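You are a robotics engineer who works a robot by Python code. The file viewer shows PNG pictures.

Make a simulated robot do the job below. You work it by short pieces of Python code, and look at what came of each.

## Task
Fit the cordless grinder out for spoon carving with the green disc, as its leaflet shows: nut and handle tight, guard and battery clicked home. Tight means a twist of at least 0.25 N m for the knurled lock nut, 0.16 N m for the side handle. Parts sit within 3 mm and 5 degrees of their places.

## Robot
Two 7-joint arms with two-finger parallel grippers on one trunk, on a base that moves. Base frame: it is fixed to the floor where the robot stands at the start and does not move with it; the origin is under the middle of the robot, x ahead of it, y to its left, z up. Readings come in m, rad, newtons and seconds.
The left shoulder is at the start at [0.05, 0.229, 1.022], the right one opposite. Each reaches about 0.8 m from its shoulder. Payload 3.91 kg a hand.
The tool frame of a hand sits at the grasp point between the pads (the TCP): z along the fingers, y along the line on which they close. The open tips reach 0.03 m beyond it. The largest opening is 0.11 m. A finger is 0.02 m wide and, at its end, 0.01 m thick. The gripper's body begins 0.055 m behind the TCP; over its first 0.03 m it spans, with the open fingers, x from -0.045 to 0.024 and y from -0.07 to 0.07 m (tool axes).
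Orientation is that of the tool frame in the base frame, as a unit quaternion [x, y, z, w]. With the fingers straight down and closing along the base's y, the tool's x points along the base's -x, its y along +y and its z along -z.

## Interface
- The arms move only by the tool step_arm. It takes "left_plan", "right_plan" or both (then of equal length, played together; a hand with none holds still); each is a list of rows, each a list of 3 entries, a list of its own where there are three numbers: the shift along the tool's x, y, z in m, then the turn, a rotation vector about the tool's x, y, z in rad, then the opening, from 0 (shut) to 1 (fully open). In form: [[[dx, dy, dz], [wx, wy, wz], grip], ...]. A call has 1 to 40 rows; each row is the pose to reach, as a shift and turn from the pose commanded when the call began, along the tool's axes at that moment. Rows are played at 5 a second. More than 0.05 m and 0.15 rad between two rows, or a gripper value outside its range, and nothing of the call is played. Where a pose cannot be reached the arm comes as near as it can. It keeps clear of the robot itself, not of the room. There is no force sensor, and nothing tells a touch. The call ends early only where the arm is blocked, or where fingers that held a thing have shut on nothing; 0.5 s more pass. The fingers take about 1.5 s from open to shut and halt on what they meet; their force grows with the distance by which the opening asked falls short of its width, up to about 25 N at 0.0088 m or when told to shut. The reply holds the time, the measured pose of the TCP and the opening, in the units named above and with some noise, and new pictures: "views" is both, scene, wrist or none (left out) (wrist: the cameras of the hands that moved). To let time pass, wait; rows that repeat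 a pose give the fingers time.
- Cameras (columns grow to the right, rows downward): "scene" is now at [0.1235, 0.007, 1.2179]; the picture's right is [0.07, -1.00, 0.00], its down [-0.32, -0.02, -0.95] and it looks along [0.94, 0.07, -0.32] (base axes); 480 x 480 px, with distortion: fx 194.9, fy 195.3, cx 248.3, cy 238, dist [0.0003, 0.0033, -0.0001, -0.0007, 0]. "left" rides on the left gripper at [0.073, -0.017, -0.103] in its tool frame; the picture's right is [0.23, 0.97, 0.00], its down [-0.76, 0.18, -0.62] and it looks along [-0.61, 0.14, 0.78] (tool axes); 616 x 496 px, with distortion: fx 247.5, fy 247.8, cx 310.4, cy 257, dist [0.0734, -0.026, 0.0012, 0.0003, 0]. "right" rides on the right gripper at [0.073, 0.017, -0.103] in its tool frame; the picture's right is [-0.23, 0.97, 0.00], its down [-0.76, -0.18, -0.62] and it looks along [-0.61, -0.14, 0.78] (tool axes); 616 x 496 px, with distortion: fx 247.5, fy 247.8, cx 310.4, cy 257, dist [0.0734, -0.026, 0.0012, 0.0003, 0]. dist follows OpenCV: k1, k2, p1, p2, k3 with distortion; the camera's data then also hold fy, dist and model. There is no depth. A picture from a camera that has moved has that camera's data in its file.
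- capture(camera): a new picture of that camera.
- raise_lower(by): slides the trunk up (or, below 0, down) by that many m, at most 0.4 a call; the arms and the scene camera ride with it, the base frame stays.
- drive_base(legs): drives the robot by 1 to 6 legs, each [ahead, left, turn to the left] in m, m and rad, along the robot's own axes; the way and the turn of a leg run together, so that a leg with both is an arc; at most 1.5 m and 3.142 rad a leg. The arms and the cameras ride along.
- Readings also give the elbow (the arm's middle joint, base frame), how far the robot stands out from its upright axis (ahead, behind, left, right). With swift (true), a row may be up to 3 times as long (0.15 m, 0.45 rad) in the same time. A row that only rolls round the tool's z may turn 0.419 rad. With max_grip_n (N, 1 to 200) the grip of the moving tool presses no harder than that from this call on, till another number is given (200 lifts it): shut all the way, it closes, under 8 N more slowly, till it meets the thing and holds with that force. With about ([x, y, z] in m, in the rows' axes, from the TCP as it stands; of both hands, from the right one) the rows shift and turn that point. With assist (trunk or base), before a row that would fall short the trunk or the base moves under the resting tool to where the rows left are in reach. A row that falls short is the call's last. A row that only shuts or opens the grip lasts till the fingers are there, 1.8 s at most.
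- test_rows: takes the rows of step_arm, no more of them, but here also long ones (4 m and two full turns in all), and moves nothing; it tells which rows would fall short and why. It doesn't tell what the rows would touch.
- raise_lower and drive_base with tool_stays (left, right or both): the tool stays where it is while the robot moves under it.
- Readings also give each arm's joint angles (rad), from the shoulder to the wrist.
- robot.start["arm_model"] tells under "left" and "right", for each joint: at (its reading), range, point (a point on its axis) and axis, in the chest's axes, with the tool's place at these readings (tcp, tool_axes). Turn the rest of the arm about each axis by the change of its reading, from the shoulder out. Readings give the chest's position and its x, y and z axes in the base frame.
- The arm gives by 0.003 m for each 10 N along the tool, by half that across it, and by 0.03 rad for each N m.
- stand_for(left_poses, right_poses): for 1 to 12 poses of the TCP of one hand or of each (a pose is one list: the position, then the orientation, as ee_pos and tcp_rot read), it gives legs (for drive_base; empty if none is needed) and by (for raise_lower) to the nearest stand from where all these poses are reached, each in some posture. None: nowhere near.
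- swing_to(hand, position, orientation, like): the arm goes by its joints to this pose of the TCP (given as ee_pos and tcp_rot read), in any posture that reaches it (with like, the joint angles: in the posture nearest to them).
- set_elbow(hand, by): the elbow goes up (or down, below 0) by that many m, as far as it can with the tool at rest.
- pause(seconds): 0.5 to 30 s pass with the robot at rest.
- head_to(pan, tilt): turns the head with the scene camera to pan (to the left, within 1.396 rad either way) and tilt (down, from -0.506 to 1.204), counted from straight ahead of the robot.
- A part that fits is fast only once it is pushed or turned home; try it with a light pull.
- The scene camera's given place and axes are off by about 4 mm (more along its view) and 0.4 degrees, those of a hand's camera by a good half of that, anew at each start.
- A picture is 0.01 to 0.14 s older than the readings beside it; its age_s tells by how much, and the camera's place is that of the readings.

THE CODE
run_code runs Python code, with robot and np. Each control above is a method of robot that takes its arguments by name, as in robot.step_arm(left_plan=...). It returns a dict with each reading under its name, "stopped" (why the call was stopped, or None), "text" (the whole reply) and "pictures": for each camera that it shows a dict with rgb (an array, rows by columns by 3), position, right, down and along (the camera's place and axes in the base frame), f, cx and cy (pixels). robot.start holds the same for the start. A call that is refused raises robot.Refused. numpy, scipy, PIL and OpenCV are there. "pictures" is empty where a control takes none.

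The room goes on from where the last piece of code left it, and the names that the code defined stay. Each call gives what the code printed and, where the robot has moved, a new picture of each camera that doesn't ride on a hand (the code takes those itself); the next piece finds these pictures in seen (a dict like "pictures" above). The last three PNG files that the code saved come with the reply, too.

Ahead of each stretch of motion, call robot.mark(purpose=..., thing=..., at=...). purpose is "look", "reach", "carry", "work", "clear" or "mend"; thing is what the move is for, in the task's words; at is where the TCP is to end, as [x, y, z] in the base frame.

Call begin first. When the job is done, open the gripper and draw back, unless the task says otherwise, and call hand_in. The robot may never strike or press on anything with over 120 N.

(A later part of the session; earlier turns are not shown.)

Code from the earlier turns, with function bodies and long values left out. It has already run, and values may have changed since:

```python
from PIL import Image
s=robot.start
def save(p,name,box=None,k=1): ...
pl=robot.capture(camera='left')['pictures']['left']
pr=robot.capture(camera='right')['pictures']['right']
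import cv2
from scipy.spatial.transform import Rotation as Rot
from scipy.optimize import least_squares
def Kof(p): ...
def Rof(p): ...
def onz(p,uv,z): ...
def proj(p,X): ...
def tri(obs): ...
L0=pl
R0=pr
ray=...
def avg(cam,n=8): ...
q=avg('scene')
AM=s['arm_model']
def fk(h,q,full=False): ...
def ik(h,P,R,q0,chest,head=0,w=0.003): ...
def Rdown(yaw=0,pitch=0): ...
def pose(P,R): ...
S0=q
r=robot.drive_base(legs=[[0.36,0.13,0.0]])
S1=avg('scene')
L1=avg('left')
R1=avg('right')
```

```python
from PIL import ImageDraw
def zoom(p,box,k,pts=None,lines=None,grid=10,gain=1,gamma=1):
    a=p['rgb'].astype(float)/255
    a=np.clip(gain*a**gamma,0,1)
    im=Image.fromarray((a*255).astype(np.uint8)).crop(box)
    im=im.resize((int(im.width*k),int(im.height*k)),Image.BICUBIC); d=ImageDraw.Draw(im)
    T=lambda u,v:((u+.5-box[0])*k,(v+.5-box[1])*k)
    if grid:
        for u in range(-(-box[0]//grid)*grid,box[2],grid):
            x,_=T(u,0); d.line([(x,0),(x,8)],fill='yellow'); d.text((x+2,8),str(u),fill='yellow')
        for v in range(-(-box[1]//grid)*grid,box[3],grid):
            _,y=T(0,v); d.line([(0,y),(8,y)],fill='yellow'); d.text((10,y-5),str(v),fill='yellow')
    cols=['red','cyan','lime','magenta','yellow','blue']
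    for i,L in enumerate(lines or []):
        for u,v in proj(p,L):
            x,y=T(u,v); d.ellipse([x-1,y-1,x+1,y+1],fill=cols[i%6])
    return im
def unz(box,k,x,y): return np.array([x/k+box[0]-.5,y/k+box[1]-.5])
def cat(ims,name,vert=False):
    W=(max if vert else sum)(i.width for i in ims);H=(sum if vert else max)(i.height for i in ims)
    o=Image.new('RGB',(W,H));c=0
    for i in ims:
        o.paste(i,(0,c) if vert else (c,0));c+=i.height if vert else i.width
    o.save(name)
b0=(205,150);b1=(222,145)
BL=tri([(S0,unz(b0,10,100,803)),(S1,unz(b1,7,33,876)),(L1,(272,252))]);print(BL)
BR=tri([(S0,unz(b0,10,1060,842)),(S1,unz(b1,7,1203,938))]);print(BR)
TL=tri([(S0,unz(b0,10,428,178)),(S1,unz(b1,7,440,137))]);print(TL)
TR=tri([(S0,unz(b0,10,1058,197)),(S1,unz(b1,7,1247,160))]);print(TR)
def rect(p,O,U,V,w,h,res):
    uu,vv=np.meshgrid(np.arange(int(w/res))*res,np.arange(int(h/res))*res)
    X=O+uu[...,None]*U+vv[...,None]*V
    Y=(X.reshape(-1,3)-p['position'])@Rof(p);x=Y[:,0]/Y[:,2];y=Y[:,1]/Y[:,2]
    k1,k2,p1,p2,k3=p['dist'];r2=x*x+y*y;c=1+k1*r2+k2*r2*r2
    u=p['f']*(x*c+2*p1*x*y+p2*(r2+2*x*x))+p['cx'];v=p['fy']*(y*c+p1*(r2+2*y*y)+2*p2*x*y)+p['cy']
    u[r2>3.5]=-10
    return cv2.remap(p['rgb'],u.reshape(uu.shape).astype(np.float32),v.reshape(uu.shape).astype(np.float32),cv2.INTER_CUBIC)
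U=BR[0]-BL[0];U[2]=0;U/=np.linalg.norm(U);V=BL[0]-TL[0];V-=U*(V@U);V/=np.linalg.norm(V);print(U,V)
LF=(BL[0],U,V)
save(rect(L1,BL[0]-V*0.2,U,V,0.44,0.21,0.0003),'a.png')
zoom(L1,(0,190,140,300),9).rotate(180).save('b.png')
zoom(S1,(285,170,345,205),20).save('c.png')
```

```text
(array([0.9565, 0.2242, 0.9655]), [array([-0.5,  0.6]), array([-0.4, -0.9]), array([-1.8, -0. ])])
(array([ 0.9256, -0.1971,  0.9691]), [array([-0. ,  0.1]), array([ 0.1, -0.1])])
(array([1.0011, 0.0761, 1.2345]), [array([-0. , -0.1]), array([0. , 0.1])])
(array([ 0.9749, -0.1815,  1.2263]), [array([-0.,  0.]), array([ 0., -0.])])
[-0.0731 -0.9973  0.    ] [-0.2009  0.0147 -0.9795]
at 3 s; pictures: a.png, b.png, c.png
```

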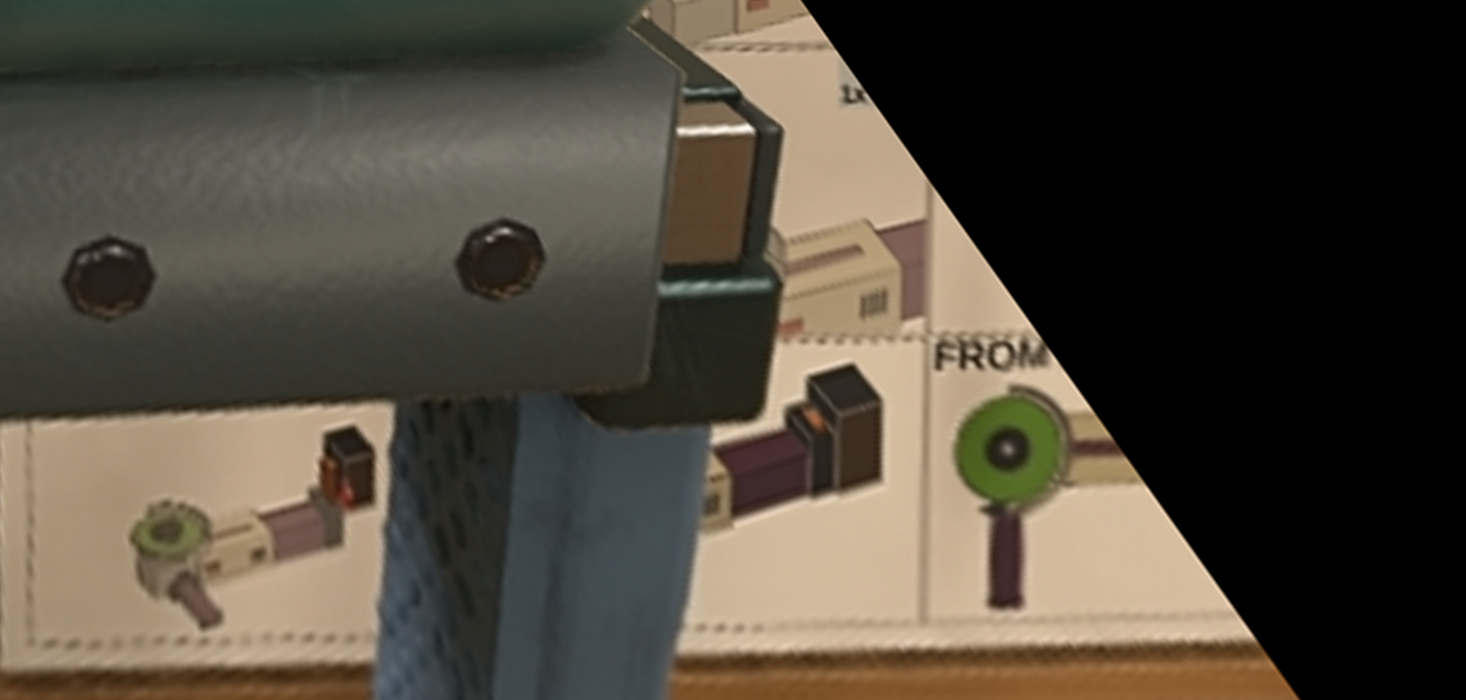

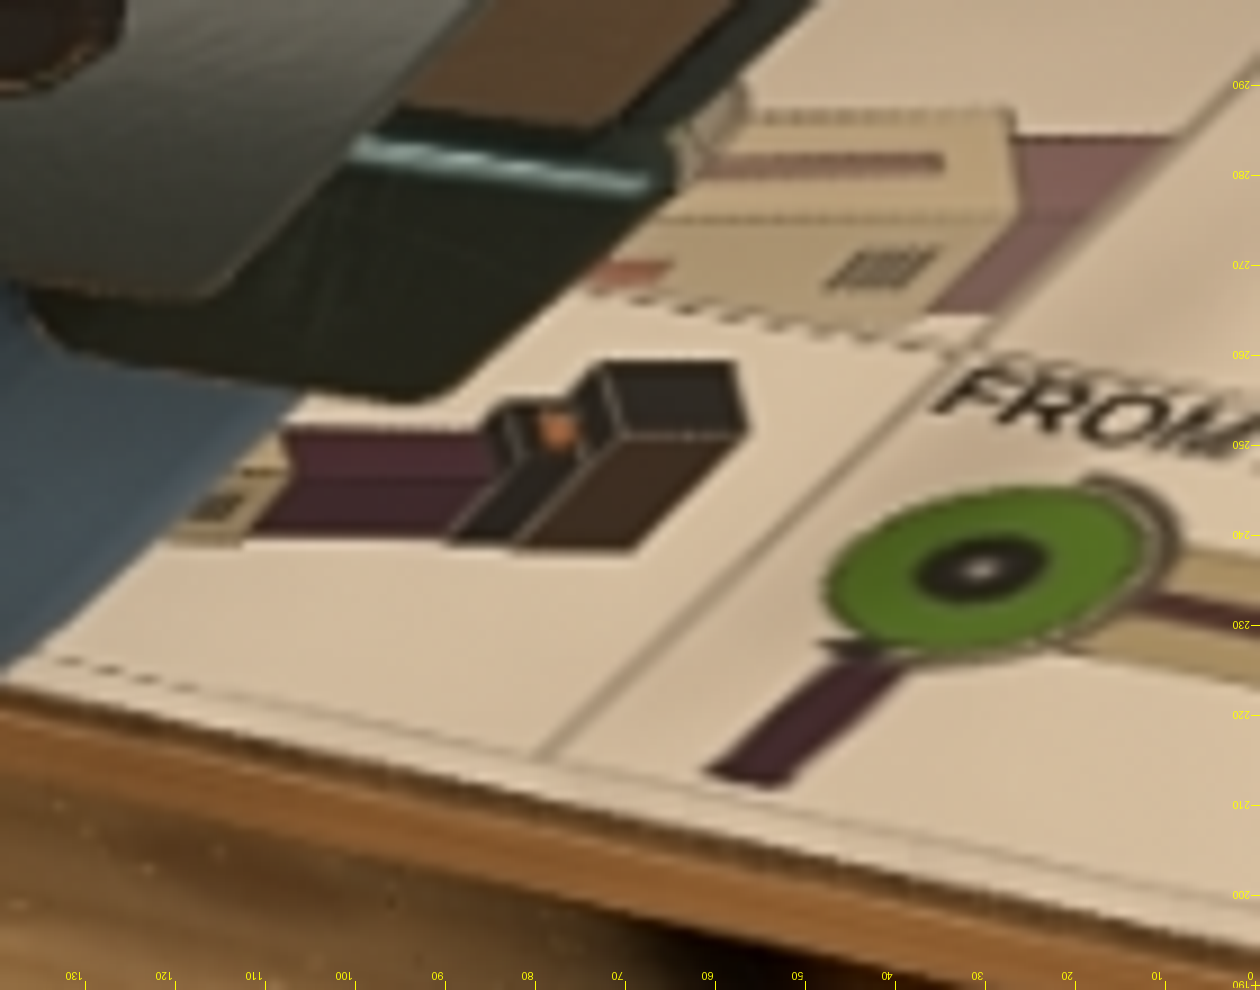

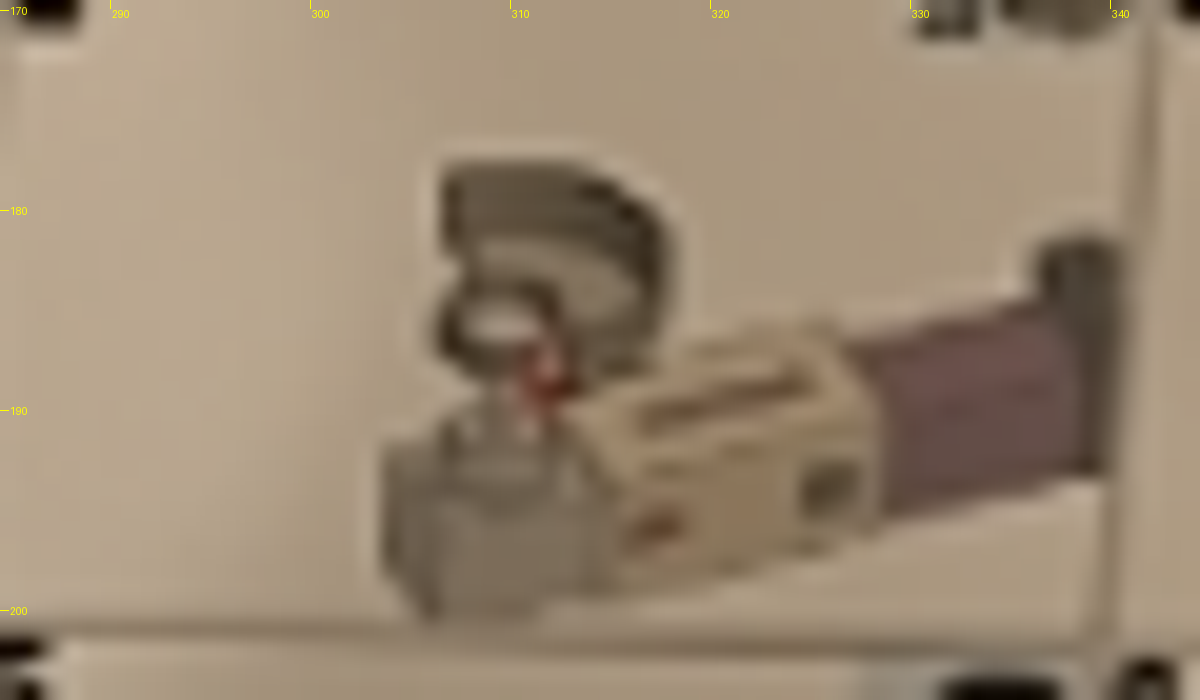

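```python
cat([zoom(S1,(195,350,285,435),8),zoom(L1,(200,18,310,113),7)],'a.png')
cat([zoom(S1,(200,270,245,325),12),zoom(L1,(250,162,305,225),10.5),zoom(R1,(468,185,533,250),7)],'b.png')
cat([zoom(R1,(400,68,515,158),7),zoom(L0,(265,248,328,294),10)],'c.png')
```

```text
at 3 s; pictures: a.png, b.png, c.png
```

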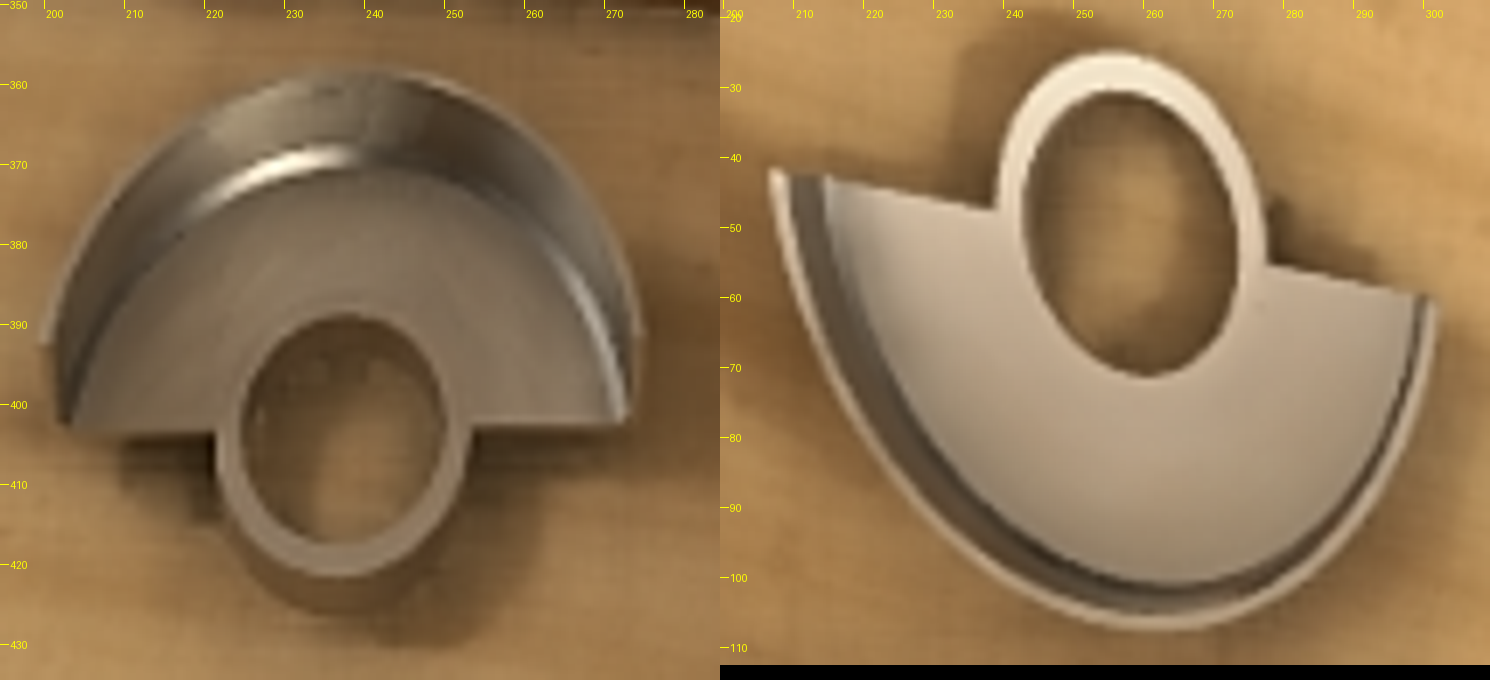

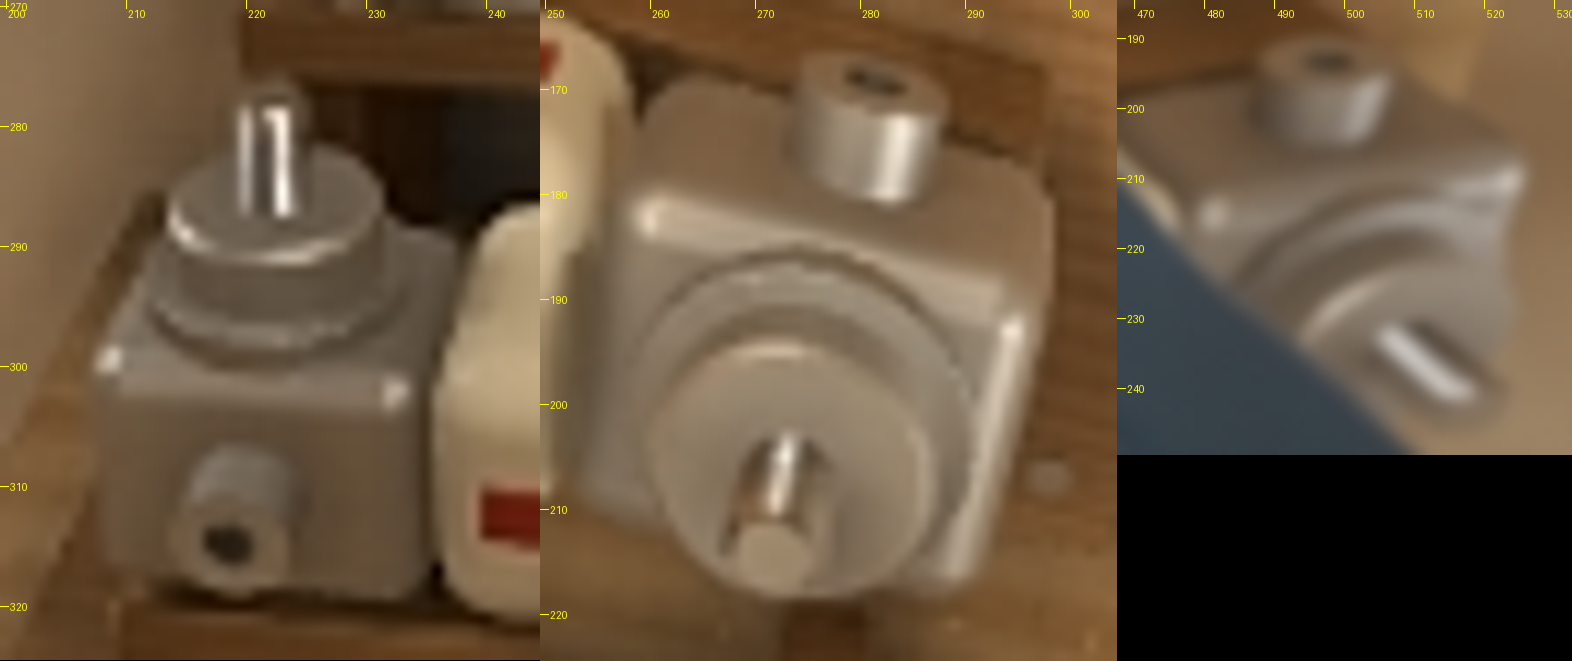

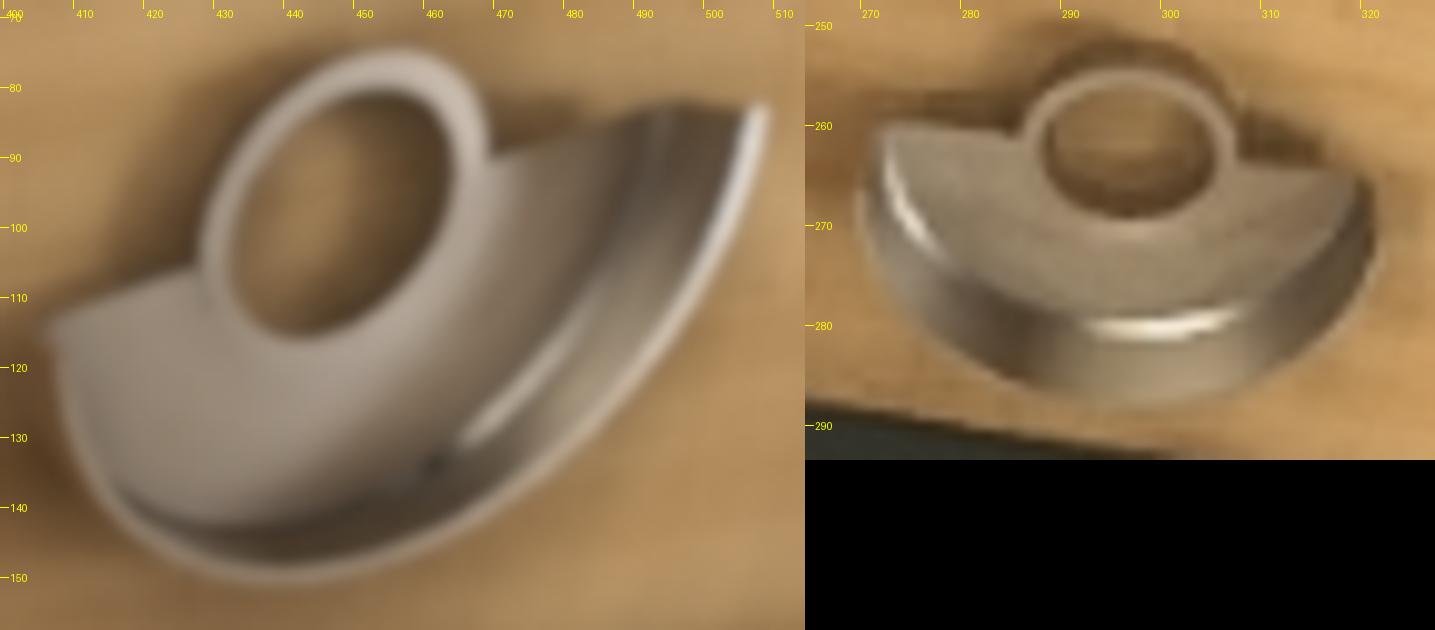

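```python
F={}
def ob(n,**kw): F.setdefault(n,{}).update({k:np.array(v,float) for k,v in kw.items()})
PIC=dict(S0=S0,S1=S1,L0=L0,L1=L1,R0=R0,R1=R1)
ob('gjR',S1=(253.5,402.7),L1=(238.8,47.5),R1=(427.7,105.2),L0=(285.6,261.3))
ob('gjL',S1=(221.3,403.5),L1=(277.7,55.0),R1=(469.6,90.3),L0=(307.6,263.3))
ob('gwL',S1=(200.2,392.3),L1=(301.5,60.2),R1=(508,82.3))
ob('gwR',S1=(274.3,391),L1=(207.6,41.7))
ob('hole',S1=(218.4,314.7),L1=(281.5,169.2),R1=(497.5,193.2),S0=(208.1,250.1))
ob('sptop',S1=(222,277.2),L1=(271.8,214.5),R1=(518.5,241.8))
for n in F: print(n,*tri([(PIC[k],v) for k,v in F[n].items()]))
def patches(pts,keys,name,h=9,k=11,P=None,gamma=0.8):
    P=P or PIC; rows=[]
    for n,X in pts.items():
        ims=[]
        for key in keys:
            p=P[key];u,v=proj(p,X)[0];H,W=p['rgb'].shape[:2]
            Y=(np.array(X)-p['position'])@Rof(p)
            if 0<u<W and 0<v<H and Y[2]>0 and np.hypot(*Y[:2])/Y[2]<1.9:
                u=int(round(u));v=int(round(v))
                im=zoom(p,(u-h,v-h,u+h+1,v+h+1),k,grid=5,lines=[[X]],gamma=gamma)
            else: im=Image.new('RGB',((2*h+1)*k,)*2)
            ImageDraw.Draw(im).text((30,im.height-12),n+' '+key,fill='cyan'); ims.append(im)
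        o=Image.new('RGB',(sum(i.width for i in ims),ims[0].height))
        for i,im in enumerate(ims): o.paste(im,(i*im.width,0))
        rows.append(o)
    cat(rows,name,True)
patches(dict(green=[0.6396,-0.197,0.8457],blue=[0.775,-0.166,0.846],crL=[0.836,0.283,0.849],crR=[0.81,-0.062,0.849],tR=[0.566,-0.295,0.8425],tL=[0.5958,0.3189,0.8456]),list(PIC),'a.png')
cat([zoom(L1,(60,115,125,188),9,gamma=0.6),zoom(S1,(318,280,355,335),12,gamma=.6),zoom(R1,(315,215,355,268),11,gamma=.6)],'b.png')
cat([zoom(L1,(0,98,32,140),14,gamma=0.7),zoom(S1,(390,322,424,350),18,gamma=.7),zoom(R1,(230,232,260,260),14,gamma=.7)],'c.png')
```

```text
gjR [0.6999 0.139  0.8579] [array([-0.7, -0.3]), array([ 0. , -0.7]), array([-0.2,  0.6]), array([-0.3, -0.2])]
gjL [0.6959 0.1918 0.8569] [array([-0.6, -0.1]), array([ 0.2, -0.4]), array([-1. ,  0.2]), array([-0.2,  0.2])]
gwL [0.6939 0.2246 0.8829] [array([-0.8,  0.2]), array([-0.6, -0.2]), array([-0.4,  0.5])]
gwR [0.7033 0.105  0.8825] [array([-0.3,  0.1]), array([-0.4,  0. ])]
hole [0.8258 0.2198 0.9227] [array([-0.1,  0.1]), array([-0.9, -0.1]), array([0.2, 0.4]), array([-0.3,  0.1])]
sptop [0.8679 0.2182 0.9896] [array([-0.6,  0.6]), array([-0.7, -0.6]), array([0.3, 1.4])]
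at 3 s; pictures: a.png, b.png, c.png
```

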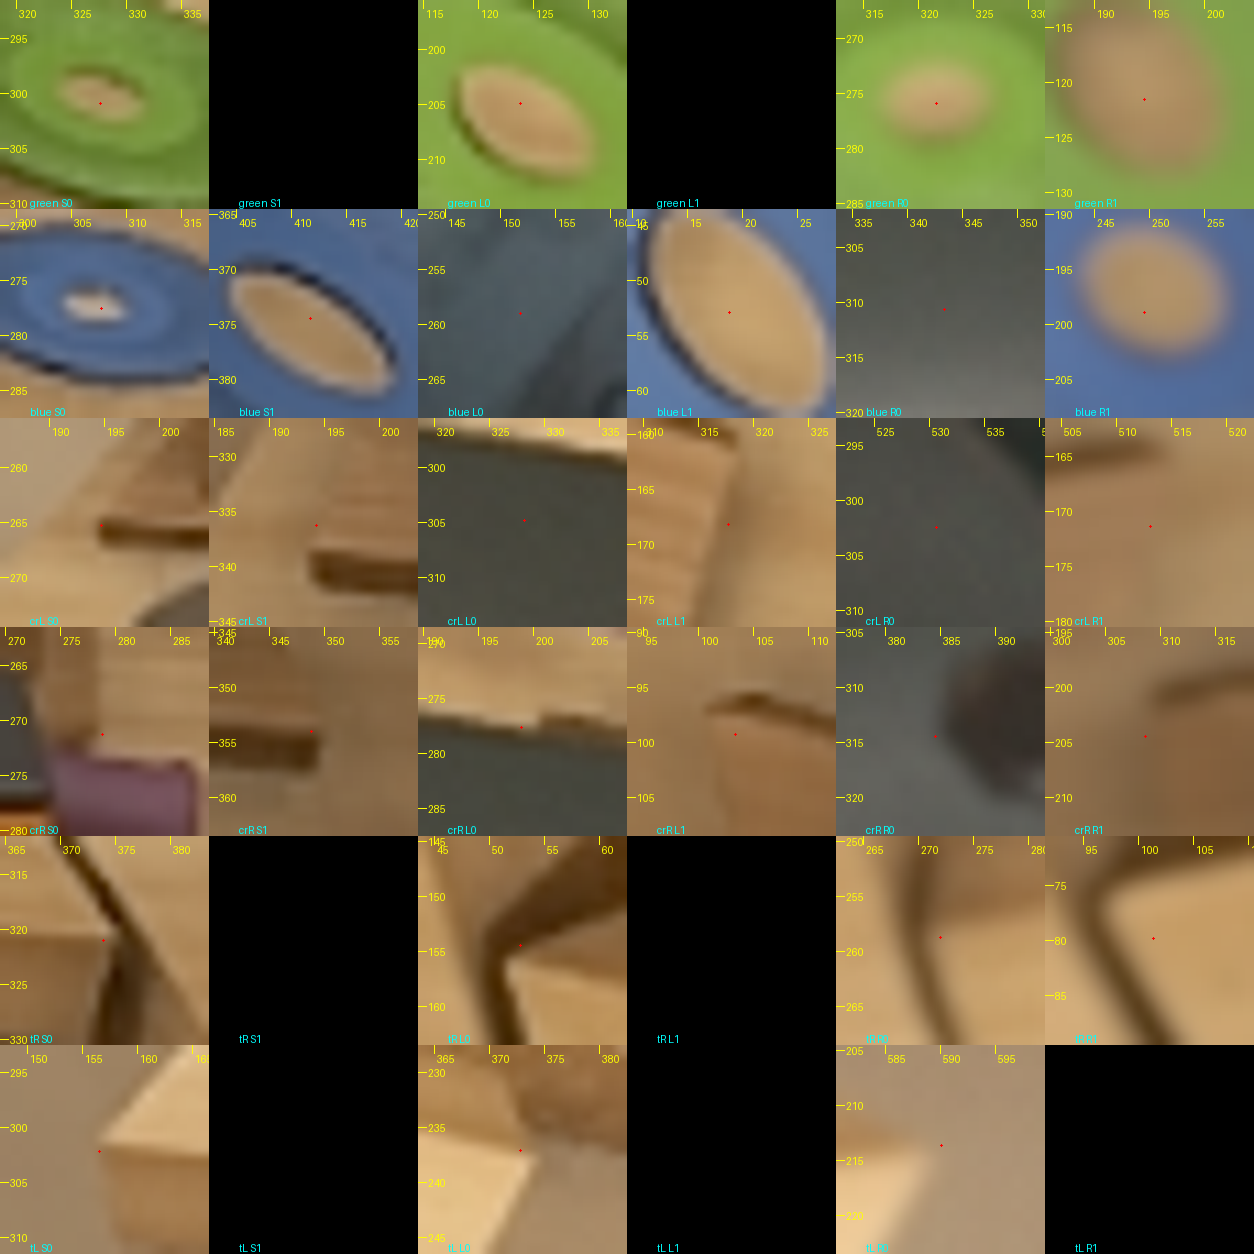

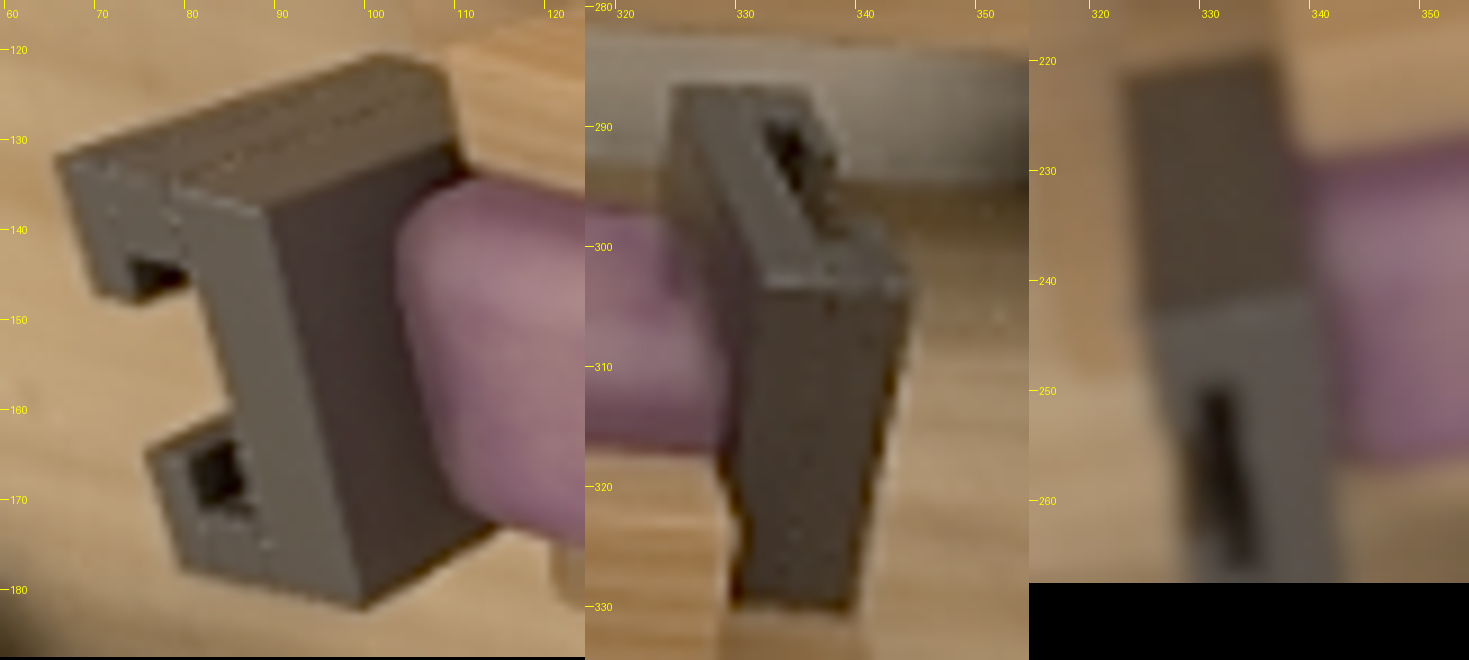

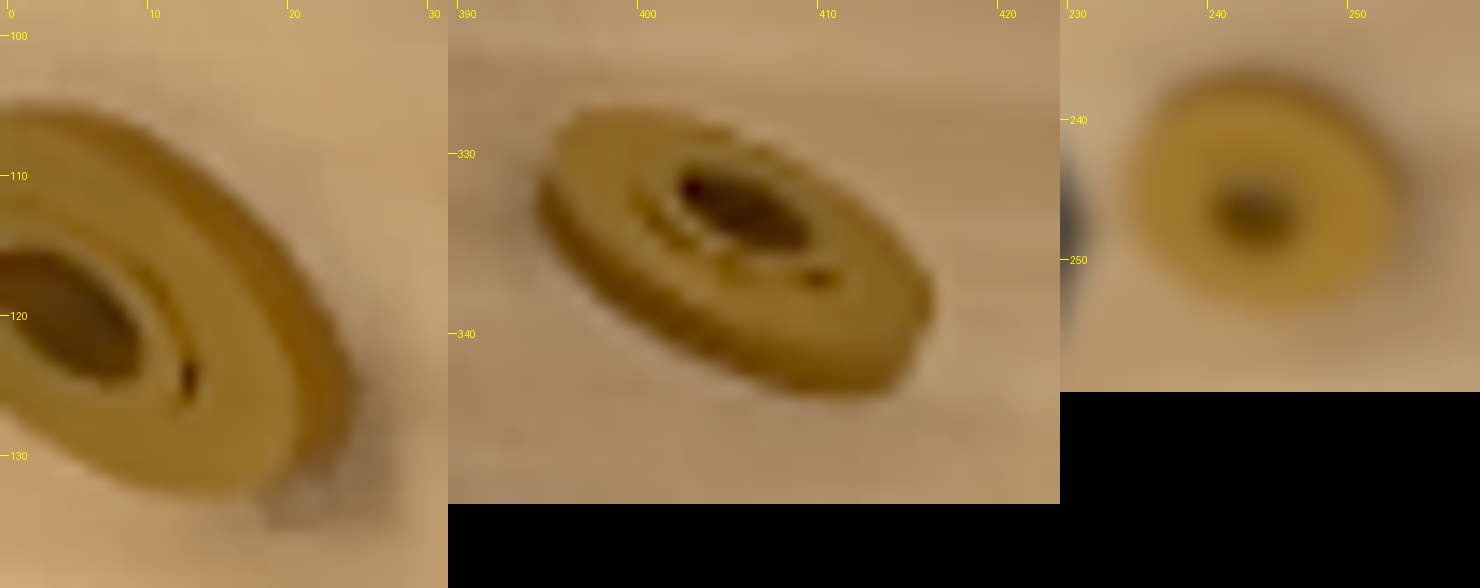

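```python
ps=[robot.capture(camera='left')['pictures']['left'] for i in range(6)]
print(np.array([a['position'] for a in ps])); print(np.array([a['along'] for a in ps]))
print(np.std([a['rgb'].astype(float) for a in ps],0).mean())
print({k:v for k,v in r.items() if k not in('pictures','text')})
print([m for m in dir(robot) if not m.startswith('_')])
ob('green',S0=(327.7,300.0),L0=(123.8,206.6),R0=(321.7,275.8),R1=(194.7,120.3))
ob('blue',S0=(307.2,277.1),S1=(411.8,374.7),L1=(19.1,52.7),R1=(250.2,196.8))
ob('crL',S0=(194.3,264.8),S1=(193.6,338.5),L1=(318.6,161.3),R1=(514.7,165.6))
ob('crR',S1=(350,354.3),L1=(100.7,97.0),R1=(309,202))
ob('tR',S0=(375.2,320.7),L0=(51.3,155.6),R0=(270.6,258.8),R1=(97,76))
ob('tL',S0=(156.3,301.5),L0=(374.6,237.4),R0=(589.8,214))
ob('sFR',L1=(65.3,132),S1=(344.9,303.3),R1=(324.8,243.5))
ob('sFL',L1=(89,137.8),S1=(332.3,303.2),R1=(340.3,241))
ob('sBL',L1=(100,182.7),S1=(324.6,286.6))
ob('sBR',L1=(79.7,178),S1=(335.7,286.8))
CAL={c:np.zeros(6) for c in 'SLR'}
DP={}
def corr(p,c):
    R=Rof(p);q=dict(p);q['position']=np.array(p['position'])+R@c[:3];R=R@Rot.from_rotvec(c[3:]).as_matrix()
    q['right'],q['down'],q['along']=R.T;return q
def pj(p,R,t,X):
    Y=(X-t)@R;x=Y[:,0]/Y[:,2];y=Y[:,1]/Y[:,2]
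    k1,k2,p1,p2,k3=p['dist'];r2=x*x+y*y;c=1+k1*r2+k2*r2*r2
    return np.c_[p['f']*(x*c+2*p1*x*y+p2*(r2+2*x*x))+p['cx'],p['fy']*(y*c+p1*(r2+2*y*y)+2*p2*x*y)+p['cy']]
def BA(extra=None,show=True):
    global C,X3
    names=[n for n in F if len(F[n])>1];keys=sorted({k for n in names for k in F[n]})
    X0=np.array([tri([(PIC[k],v) for k,v in F[n].items()])[0] for n in names])
    idx={k:[i for i,n in enumerate(names) if k in F[n]] for k in keys};uv={k:np.array([F[names[i]][k] for i in idx[k]]) for k in keys}
    Rk={k:Rof(PIC[k]) for k in keys}
    sig=dict(S=np.r_[.0025,.0025,.004,[.004]*3],L=np.r_[.0013,.0013,.002,[.0025]*3],R=np.r_[.0013,.0013,.002,[.0025]*3]);sp=np.r_[[.0003]*3,[.0008]*3]
    def unp(x): return {c:x[6*i:6*i+6] for i,c in enumerate('SLR')},x[18:18+6*len(keys)].reshape(-1,6),x[18+6*len(keys):].reshape(-1,3)
    def f(x):
        cal,dp,X=unp(x);o=[cal[c]/sig[c] for c in 'SLR']+[(dp/sp).ravel()]
        for j,k in enumerate(keys):
            c=cal[k[0]]+dp[j];R=Rk[k]
            o.append(((pj(PIC[k],R@Rot.from_rotvec(c[3:]).as_matrix(),PIC[k]['position']+R@c[:3],X[idx[k]])-uv[k])/0.35).ravel())
        if extra: o.append(extra(cal,dict(zip(names,X))))
        return np.concatenate(o)
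    sol=least_squares(f,np.r_[np.zeros(18+6*len(keys)),X0.ravel()],x_scale=1e-3,loss='soft_l1',f_scale=2)
    cal,dp,X=unp(sol.x);CAL.update(cal);DP.update(dict(zip(keys,dp)))
    C={k:corr(PIC[k],CAL[k[0]]+DP.get(k,0)) for k in PIC};X3=dict(zip(names,X))
    sd=np.sqrt(np.diag(np.linalg.inv(sol.jac.T@sol.jac)))
    for i,c in enumerate('SLR'): print(c,CAL[c]*1000,'+-',np.round(sd[6*i:6*i+6]*1000,1))
    if show:
        for n in names: print(n,X3[n],' '.join(f"{k}:{np.linalg.norm(proj(C[k],X3[n])[0]-v):.1f}" for k,v in F[n].items()))
BA()
cat([zoom(L1,(165,170,230,240),9,gamma=.7),zoom(L1,(380,215,450,285),9,gamma=.7)],'a.png')
cat([zoom(R1,(175,215,240,285),9,gamma=.7),zoom(R1,(395,170,465,240),9,gamma=.7)],'b.png')
cat([zoom(S1,(110,120,150,210),9,gamma=.7),zoom(S1,(200,120,240,210),9,gamma=.7),zoom(S1,(340,170,390,260),9,gamma=.7)],'c.png')
```

```text
[[0.6844 0.2362 1.3099]
 [0.6844 0.2362 1.3099]
 [0.6844 0.2362 1.3099]
 [0.6844 0.2362 1.3099]
 [0.6844 0.2362 1.3099]
 [0.6844 0.2362 1.3099]]
[[ 0.6082  0.134  -0.7824]
 [ 0.6082  0.134  -0.7824]
 [ 0.6082  0.134  -0.7824]
 [ 0.6082  0.134  -0.7824]
 [ 0.6082  0.134  -0.7824]
 [ 0.6082  0.134  -0.7824]]
3.9407720541545714
{'stopped': None, 'clock': 2.7, 'left_ee_pos': [0.7572, 0.2531, 1.2078], 'left_tcp_rot': [0.006, 1.0, -0.001, 0.0], 'left_opening': 0.1101, 'left_joint angles': [2.517, 0.407, -1.777, 1.241, -0.784, 2.011, -2.217], 'left_elbow': [0.5857, 0.4573, 1.2567], 'right_ee_pos': [0.676, -0.0262, 1.1722], 'right_tcp_rot': [0.006, 1.0, 0.0, 0.0], 'right_opening': 0.1099, 'right_joint angles': [2.431, 0.632, -1.515, 1.662, -0.764, 2.011, -1.901], 'right_elbow': [0.5746, -0.2712, 1.2216], 'trunk travel left (down, up)': [-0.242, 0.261], 'robot x, y, heading': [0.3598, 0.1261, -0.013], 'stands out': [0.443, 0.295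, 0.403, 0.458], 'chest position': [0.3586, 0.1278, 1.0225], 'chest axes': [[0.9999, -0.012, -0.0002], [0.012, 0.9999, -0.0001], [0.0002, 0.0001, 1.0]], 'head pan, tilt': [0.073, 0.328]}
['Refused', 'start']
S [-3.1374 -0.301   0.6297 -0.4476  0.2298 -2.9918] +- [1.4 1.5 1.5 2.5 2.  2.4]
L [ 0.5147 -0.4963  0.4776 -0.9651 -1.0469  3.0726] +- [1.1 1.1 1.4 2.  2.  1.8]
R [-1.1421  0.7549  0.1453 -1.8757  6.579  -2.5101] +- [1.2 1.1 1.4 2.1 2.5 1.6]
gjR [0.7002 0.1401 0.8578] S1:0.1 L1:0.0 R1:0.1 L0:0.2
gjL [0.696  0.193  0.8577] S1:0.2 L1:0.2 R1:0.6 L0:0.6
gwL [0.6939 0.2261 0.8834] S1:0.4 L1:0.3 R1:0.1
gwR [0.7026 0.1073 0.8846] S1:0.1 L1:0.1
hole [0.8255 0.2216 0.923 ] S1:0.2 L1:0.3 R1:0.2 S0:0.1
sptop [0.8671 0.2196 0.9905] S1:0.4 L1:0.3 R1:0.7
green [ 0.6406 -0.1946  0.8485] S0:0.1 L0:0.5 R0:0.4 R1:0.3
blue [ 0.7726 -0.1608  0.8496] S0:0.1 S1:0.2 L1:0.2 R1:0.1
crL [0.8227 0.2813 0.8559] S0:0.3 S1:0.3 L1:0.6 R1:0.5
crR [ 0.8041 -0.0584  0.8567] S1:0.2 L1:0.2 R1:0.1
tR [ 0.5651 -0.2943  0.8465] S0:0.2 L0:0.6 R0:0.3 R1:0.3
tL [0.5965 0.3228 0.8464] S0:0.2 L0:0.2 R0:0.1
sFR [ 0.8235 -0.038   0.9675] L1:0.2 S1:0.0 R1:0.3
sFL [ 0.8255 -0.0143  0.9654] L1:0.1 S1:0.1 R1:0.1
sBL [ 0.8842 -0.0171  0.967 ] L1:0.2 S1:0.5
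sBR [ 0.8827 -0.0409  0.9678] L1:0.0 S1:0.1
at 3 s; pictures: a.png, b.png, c.png
```

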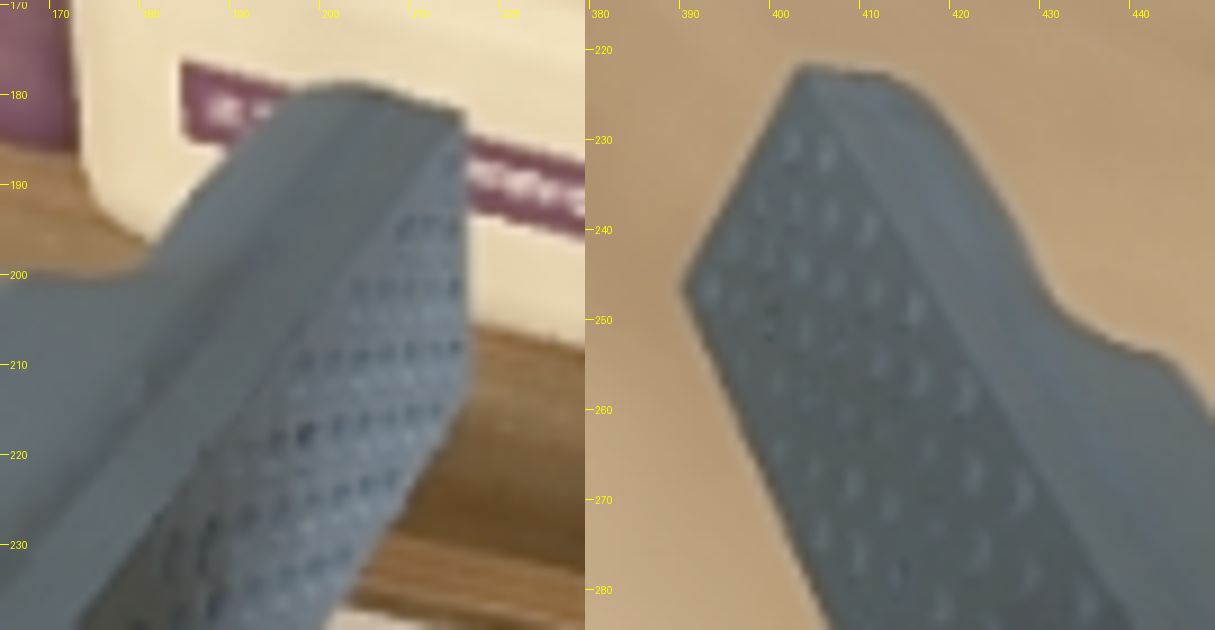

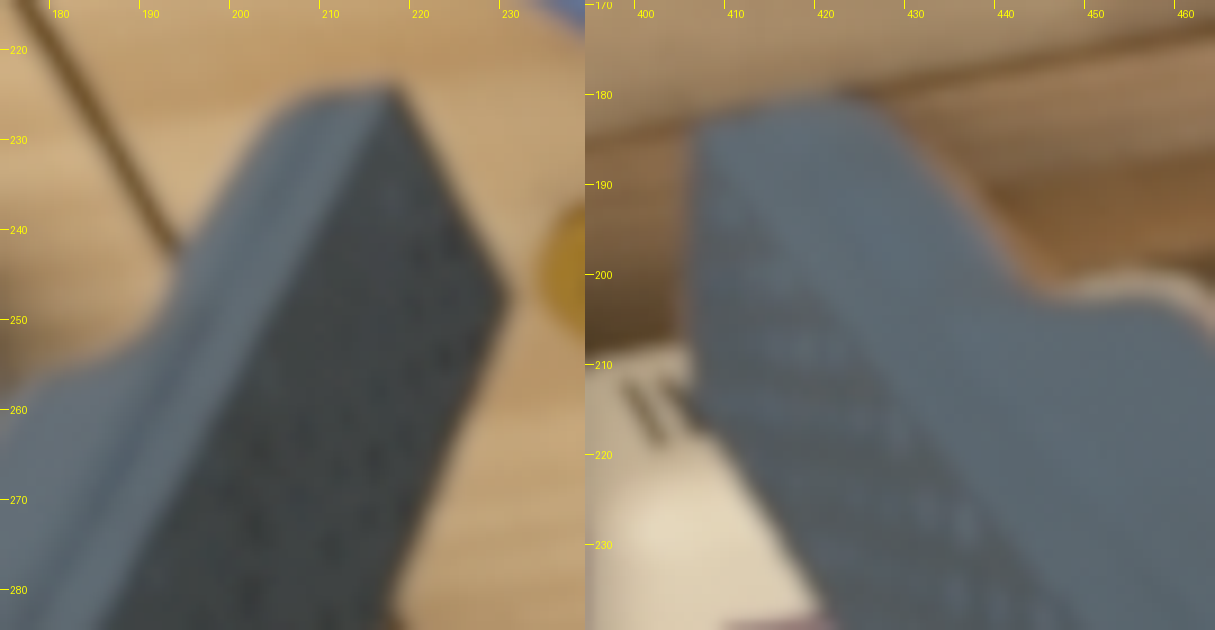

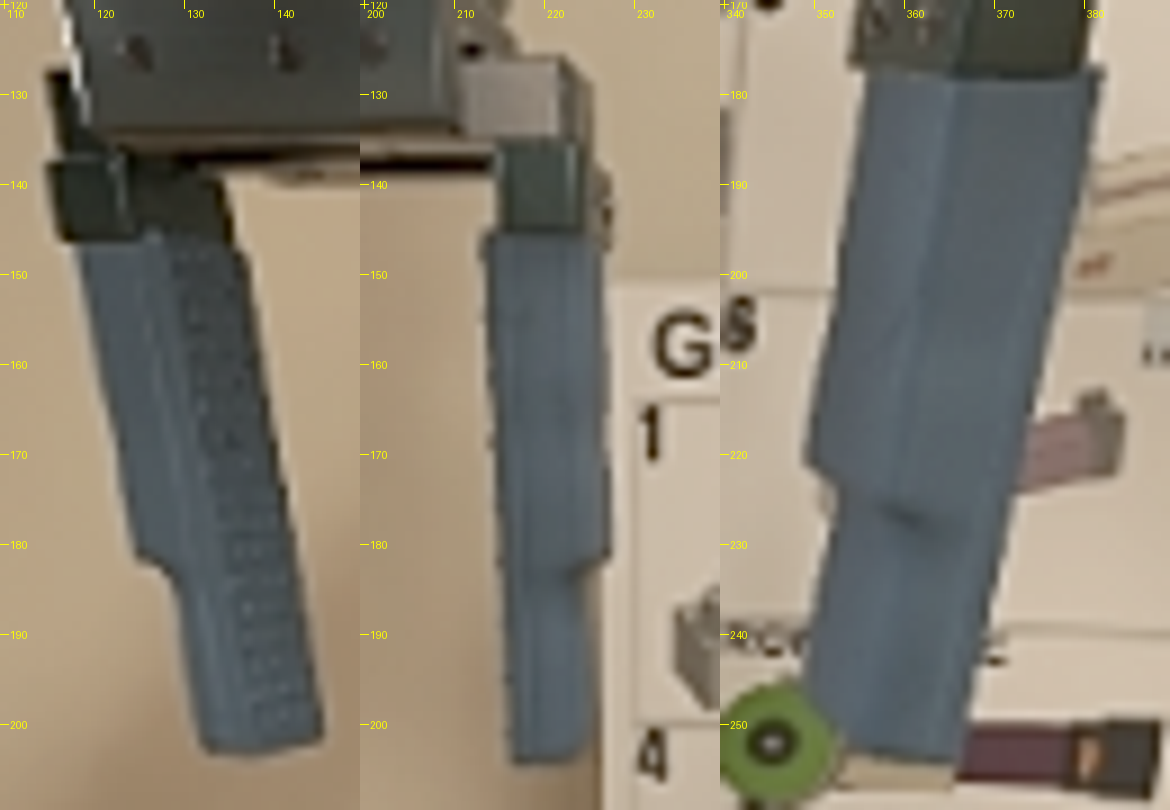

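```python
ST=r
def tcp(h,st=None):
    st=st or ST; return np.array(st[h+'_ee_pos']),Rot.from_quat(st[h+'_tcp_rot']).as_matrix()
MS={'left':[],'right':[]}
def addmount(h,p,st):
    P,R=tcp(h,st);MS[h].append((R.T@(p['position']-P),R.T@Rof(p)))
addmount('left',L0,s);addmount('left',L1,r);addmount('right',R0,s);addmount('right',R1,r)
for h in MS:
    for a,b in MS[h]: print(h,a,b.T.ravel())
def toolcam(h):
    q=dict(L1 if h=='left' else R1);q['position']=np.mean([a for a,b in MS[h]],0);q['right'],q['down'],q['along']=np.mean([b for a,b in MS[h]],0).T;return q
TIP=dict(left=[((216.3,182.2),1,-1),((216.8,212.3),-1,-1),((403.3,221.5),1,1),((390,246.7),-1,1)],right=[((218.8,223.8),1,-1),((231.8,247.5),-1,-1),((405.8,183),1,1),((405.8,213.3),-1,1)])
for h in TIP:
    for c in (np.zeros(6),CAL[h[0].upper()]):
        tc=corr(toolcam(h),c);out=[]
        for uv,sx,sy in TIP[h]:
            o,d=ray(tc,uv);out.append(o+d*(0.03-o[2])/d[2])
        print(h,np.array(out)[:,:2].ravel())
def circ(c,r_,n=48,a0=0,a1=360,R=None):
    a=np.radians(np.linspace(a0,a1,n));v=np.c_[r_*np.cos(a),r_*np.sin(a),0*a]
    return np.array(c)+(v if R is None else v@R.T)
gc=(X3['gjR']+X3['gjL'])/2;print(gc,np.degrees(np.arctan2(*(X3['gwL']-X3['gwR'])[1::-1])))
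ls=[circ(gc,0.0222),circ(gc,0.027),circ(gc+[0,0,.026],0.060,60,-85.6,94.4),circ(gc+[0,0,.026],0.0575,60,-85.6,94.4),circ(gc-[0,0,.012],0.027)]
cat([zoom(C['S1'],(195,350,285,435),8,lines=ls),zoom(C['L1'],(200,18,310,113),7,lines=ls)],'a.png')
sp=X3['sptop']
ls=[circ(sp,0.005,16),circ(sp-[0,0,.026],0.007,20),circ(sp-[0,0,.026],0.021),circ(sp-[0,0,.04],0.022),circ(sp-[0,0,.04],0.027)]
cat([zoom(C['S1'],(200,270,245,325),12,lines=ls),zoom(C['L1'],(250,162,305,225),10.5,lines=ls),zoom(C['R1'],(468,185,533,250),7,lines=ls)],'b.png')
```

```text
left [ 0.0723 -0.0171 -0.1007] [ 0.2271  0.9739  0.0022 -0.7607  0.1788 -0.624  -0.6081  0.14    0.7814]
left [ 0.0726 -0.018  -0.1021] [ 0.2287  0.9735 -0.0004 -0.7614  0.1786 -0.6231 -0.6065  0.1429  0.7821]
right [ 0.0733  0.0168 -0.1021] [-0.2285  0.9736  0.0007 -0.7615 -0.1782 -0.6231 -0.6065 -0.1429  0.7821]
right [ 0.0728  0.0177 -0.1013] [-0.2274  0.9738  0.0004 -0.7604 -0.1773 -0.6248 -0.6083 -0.1424  0.7808]
left [ 0.0091 -0.0551 -0.0095 -0.055   0.0099  0.0546 -0.0094  0.0548]
left [ 0.0097 -0.0545 -0.0088 -0.0544  0.01    0.0547 -0.0091  0.0549]
right [ 0.0086 -0.0553 -0.0098 -0.0552  0.009   0.0554 -0.01    0.0556]
right [ 0.0073 -0.0559 -0.0112 -0.0558  0.0081  0.0551 -0.0109  0.0554]
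[0.6981 0.1666 0.8577] 94.21501871723913
at 3 s; pictures: a.png, b.png
```

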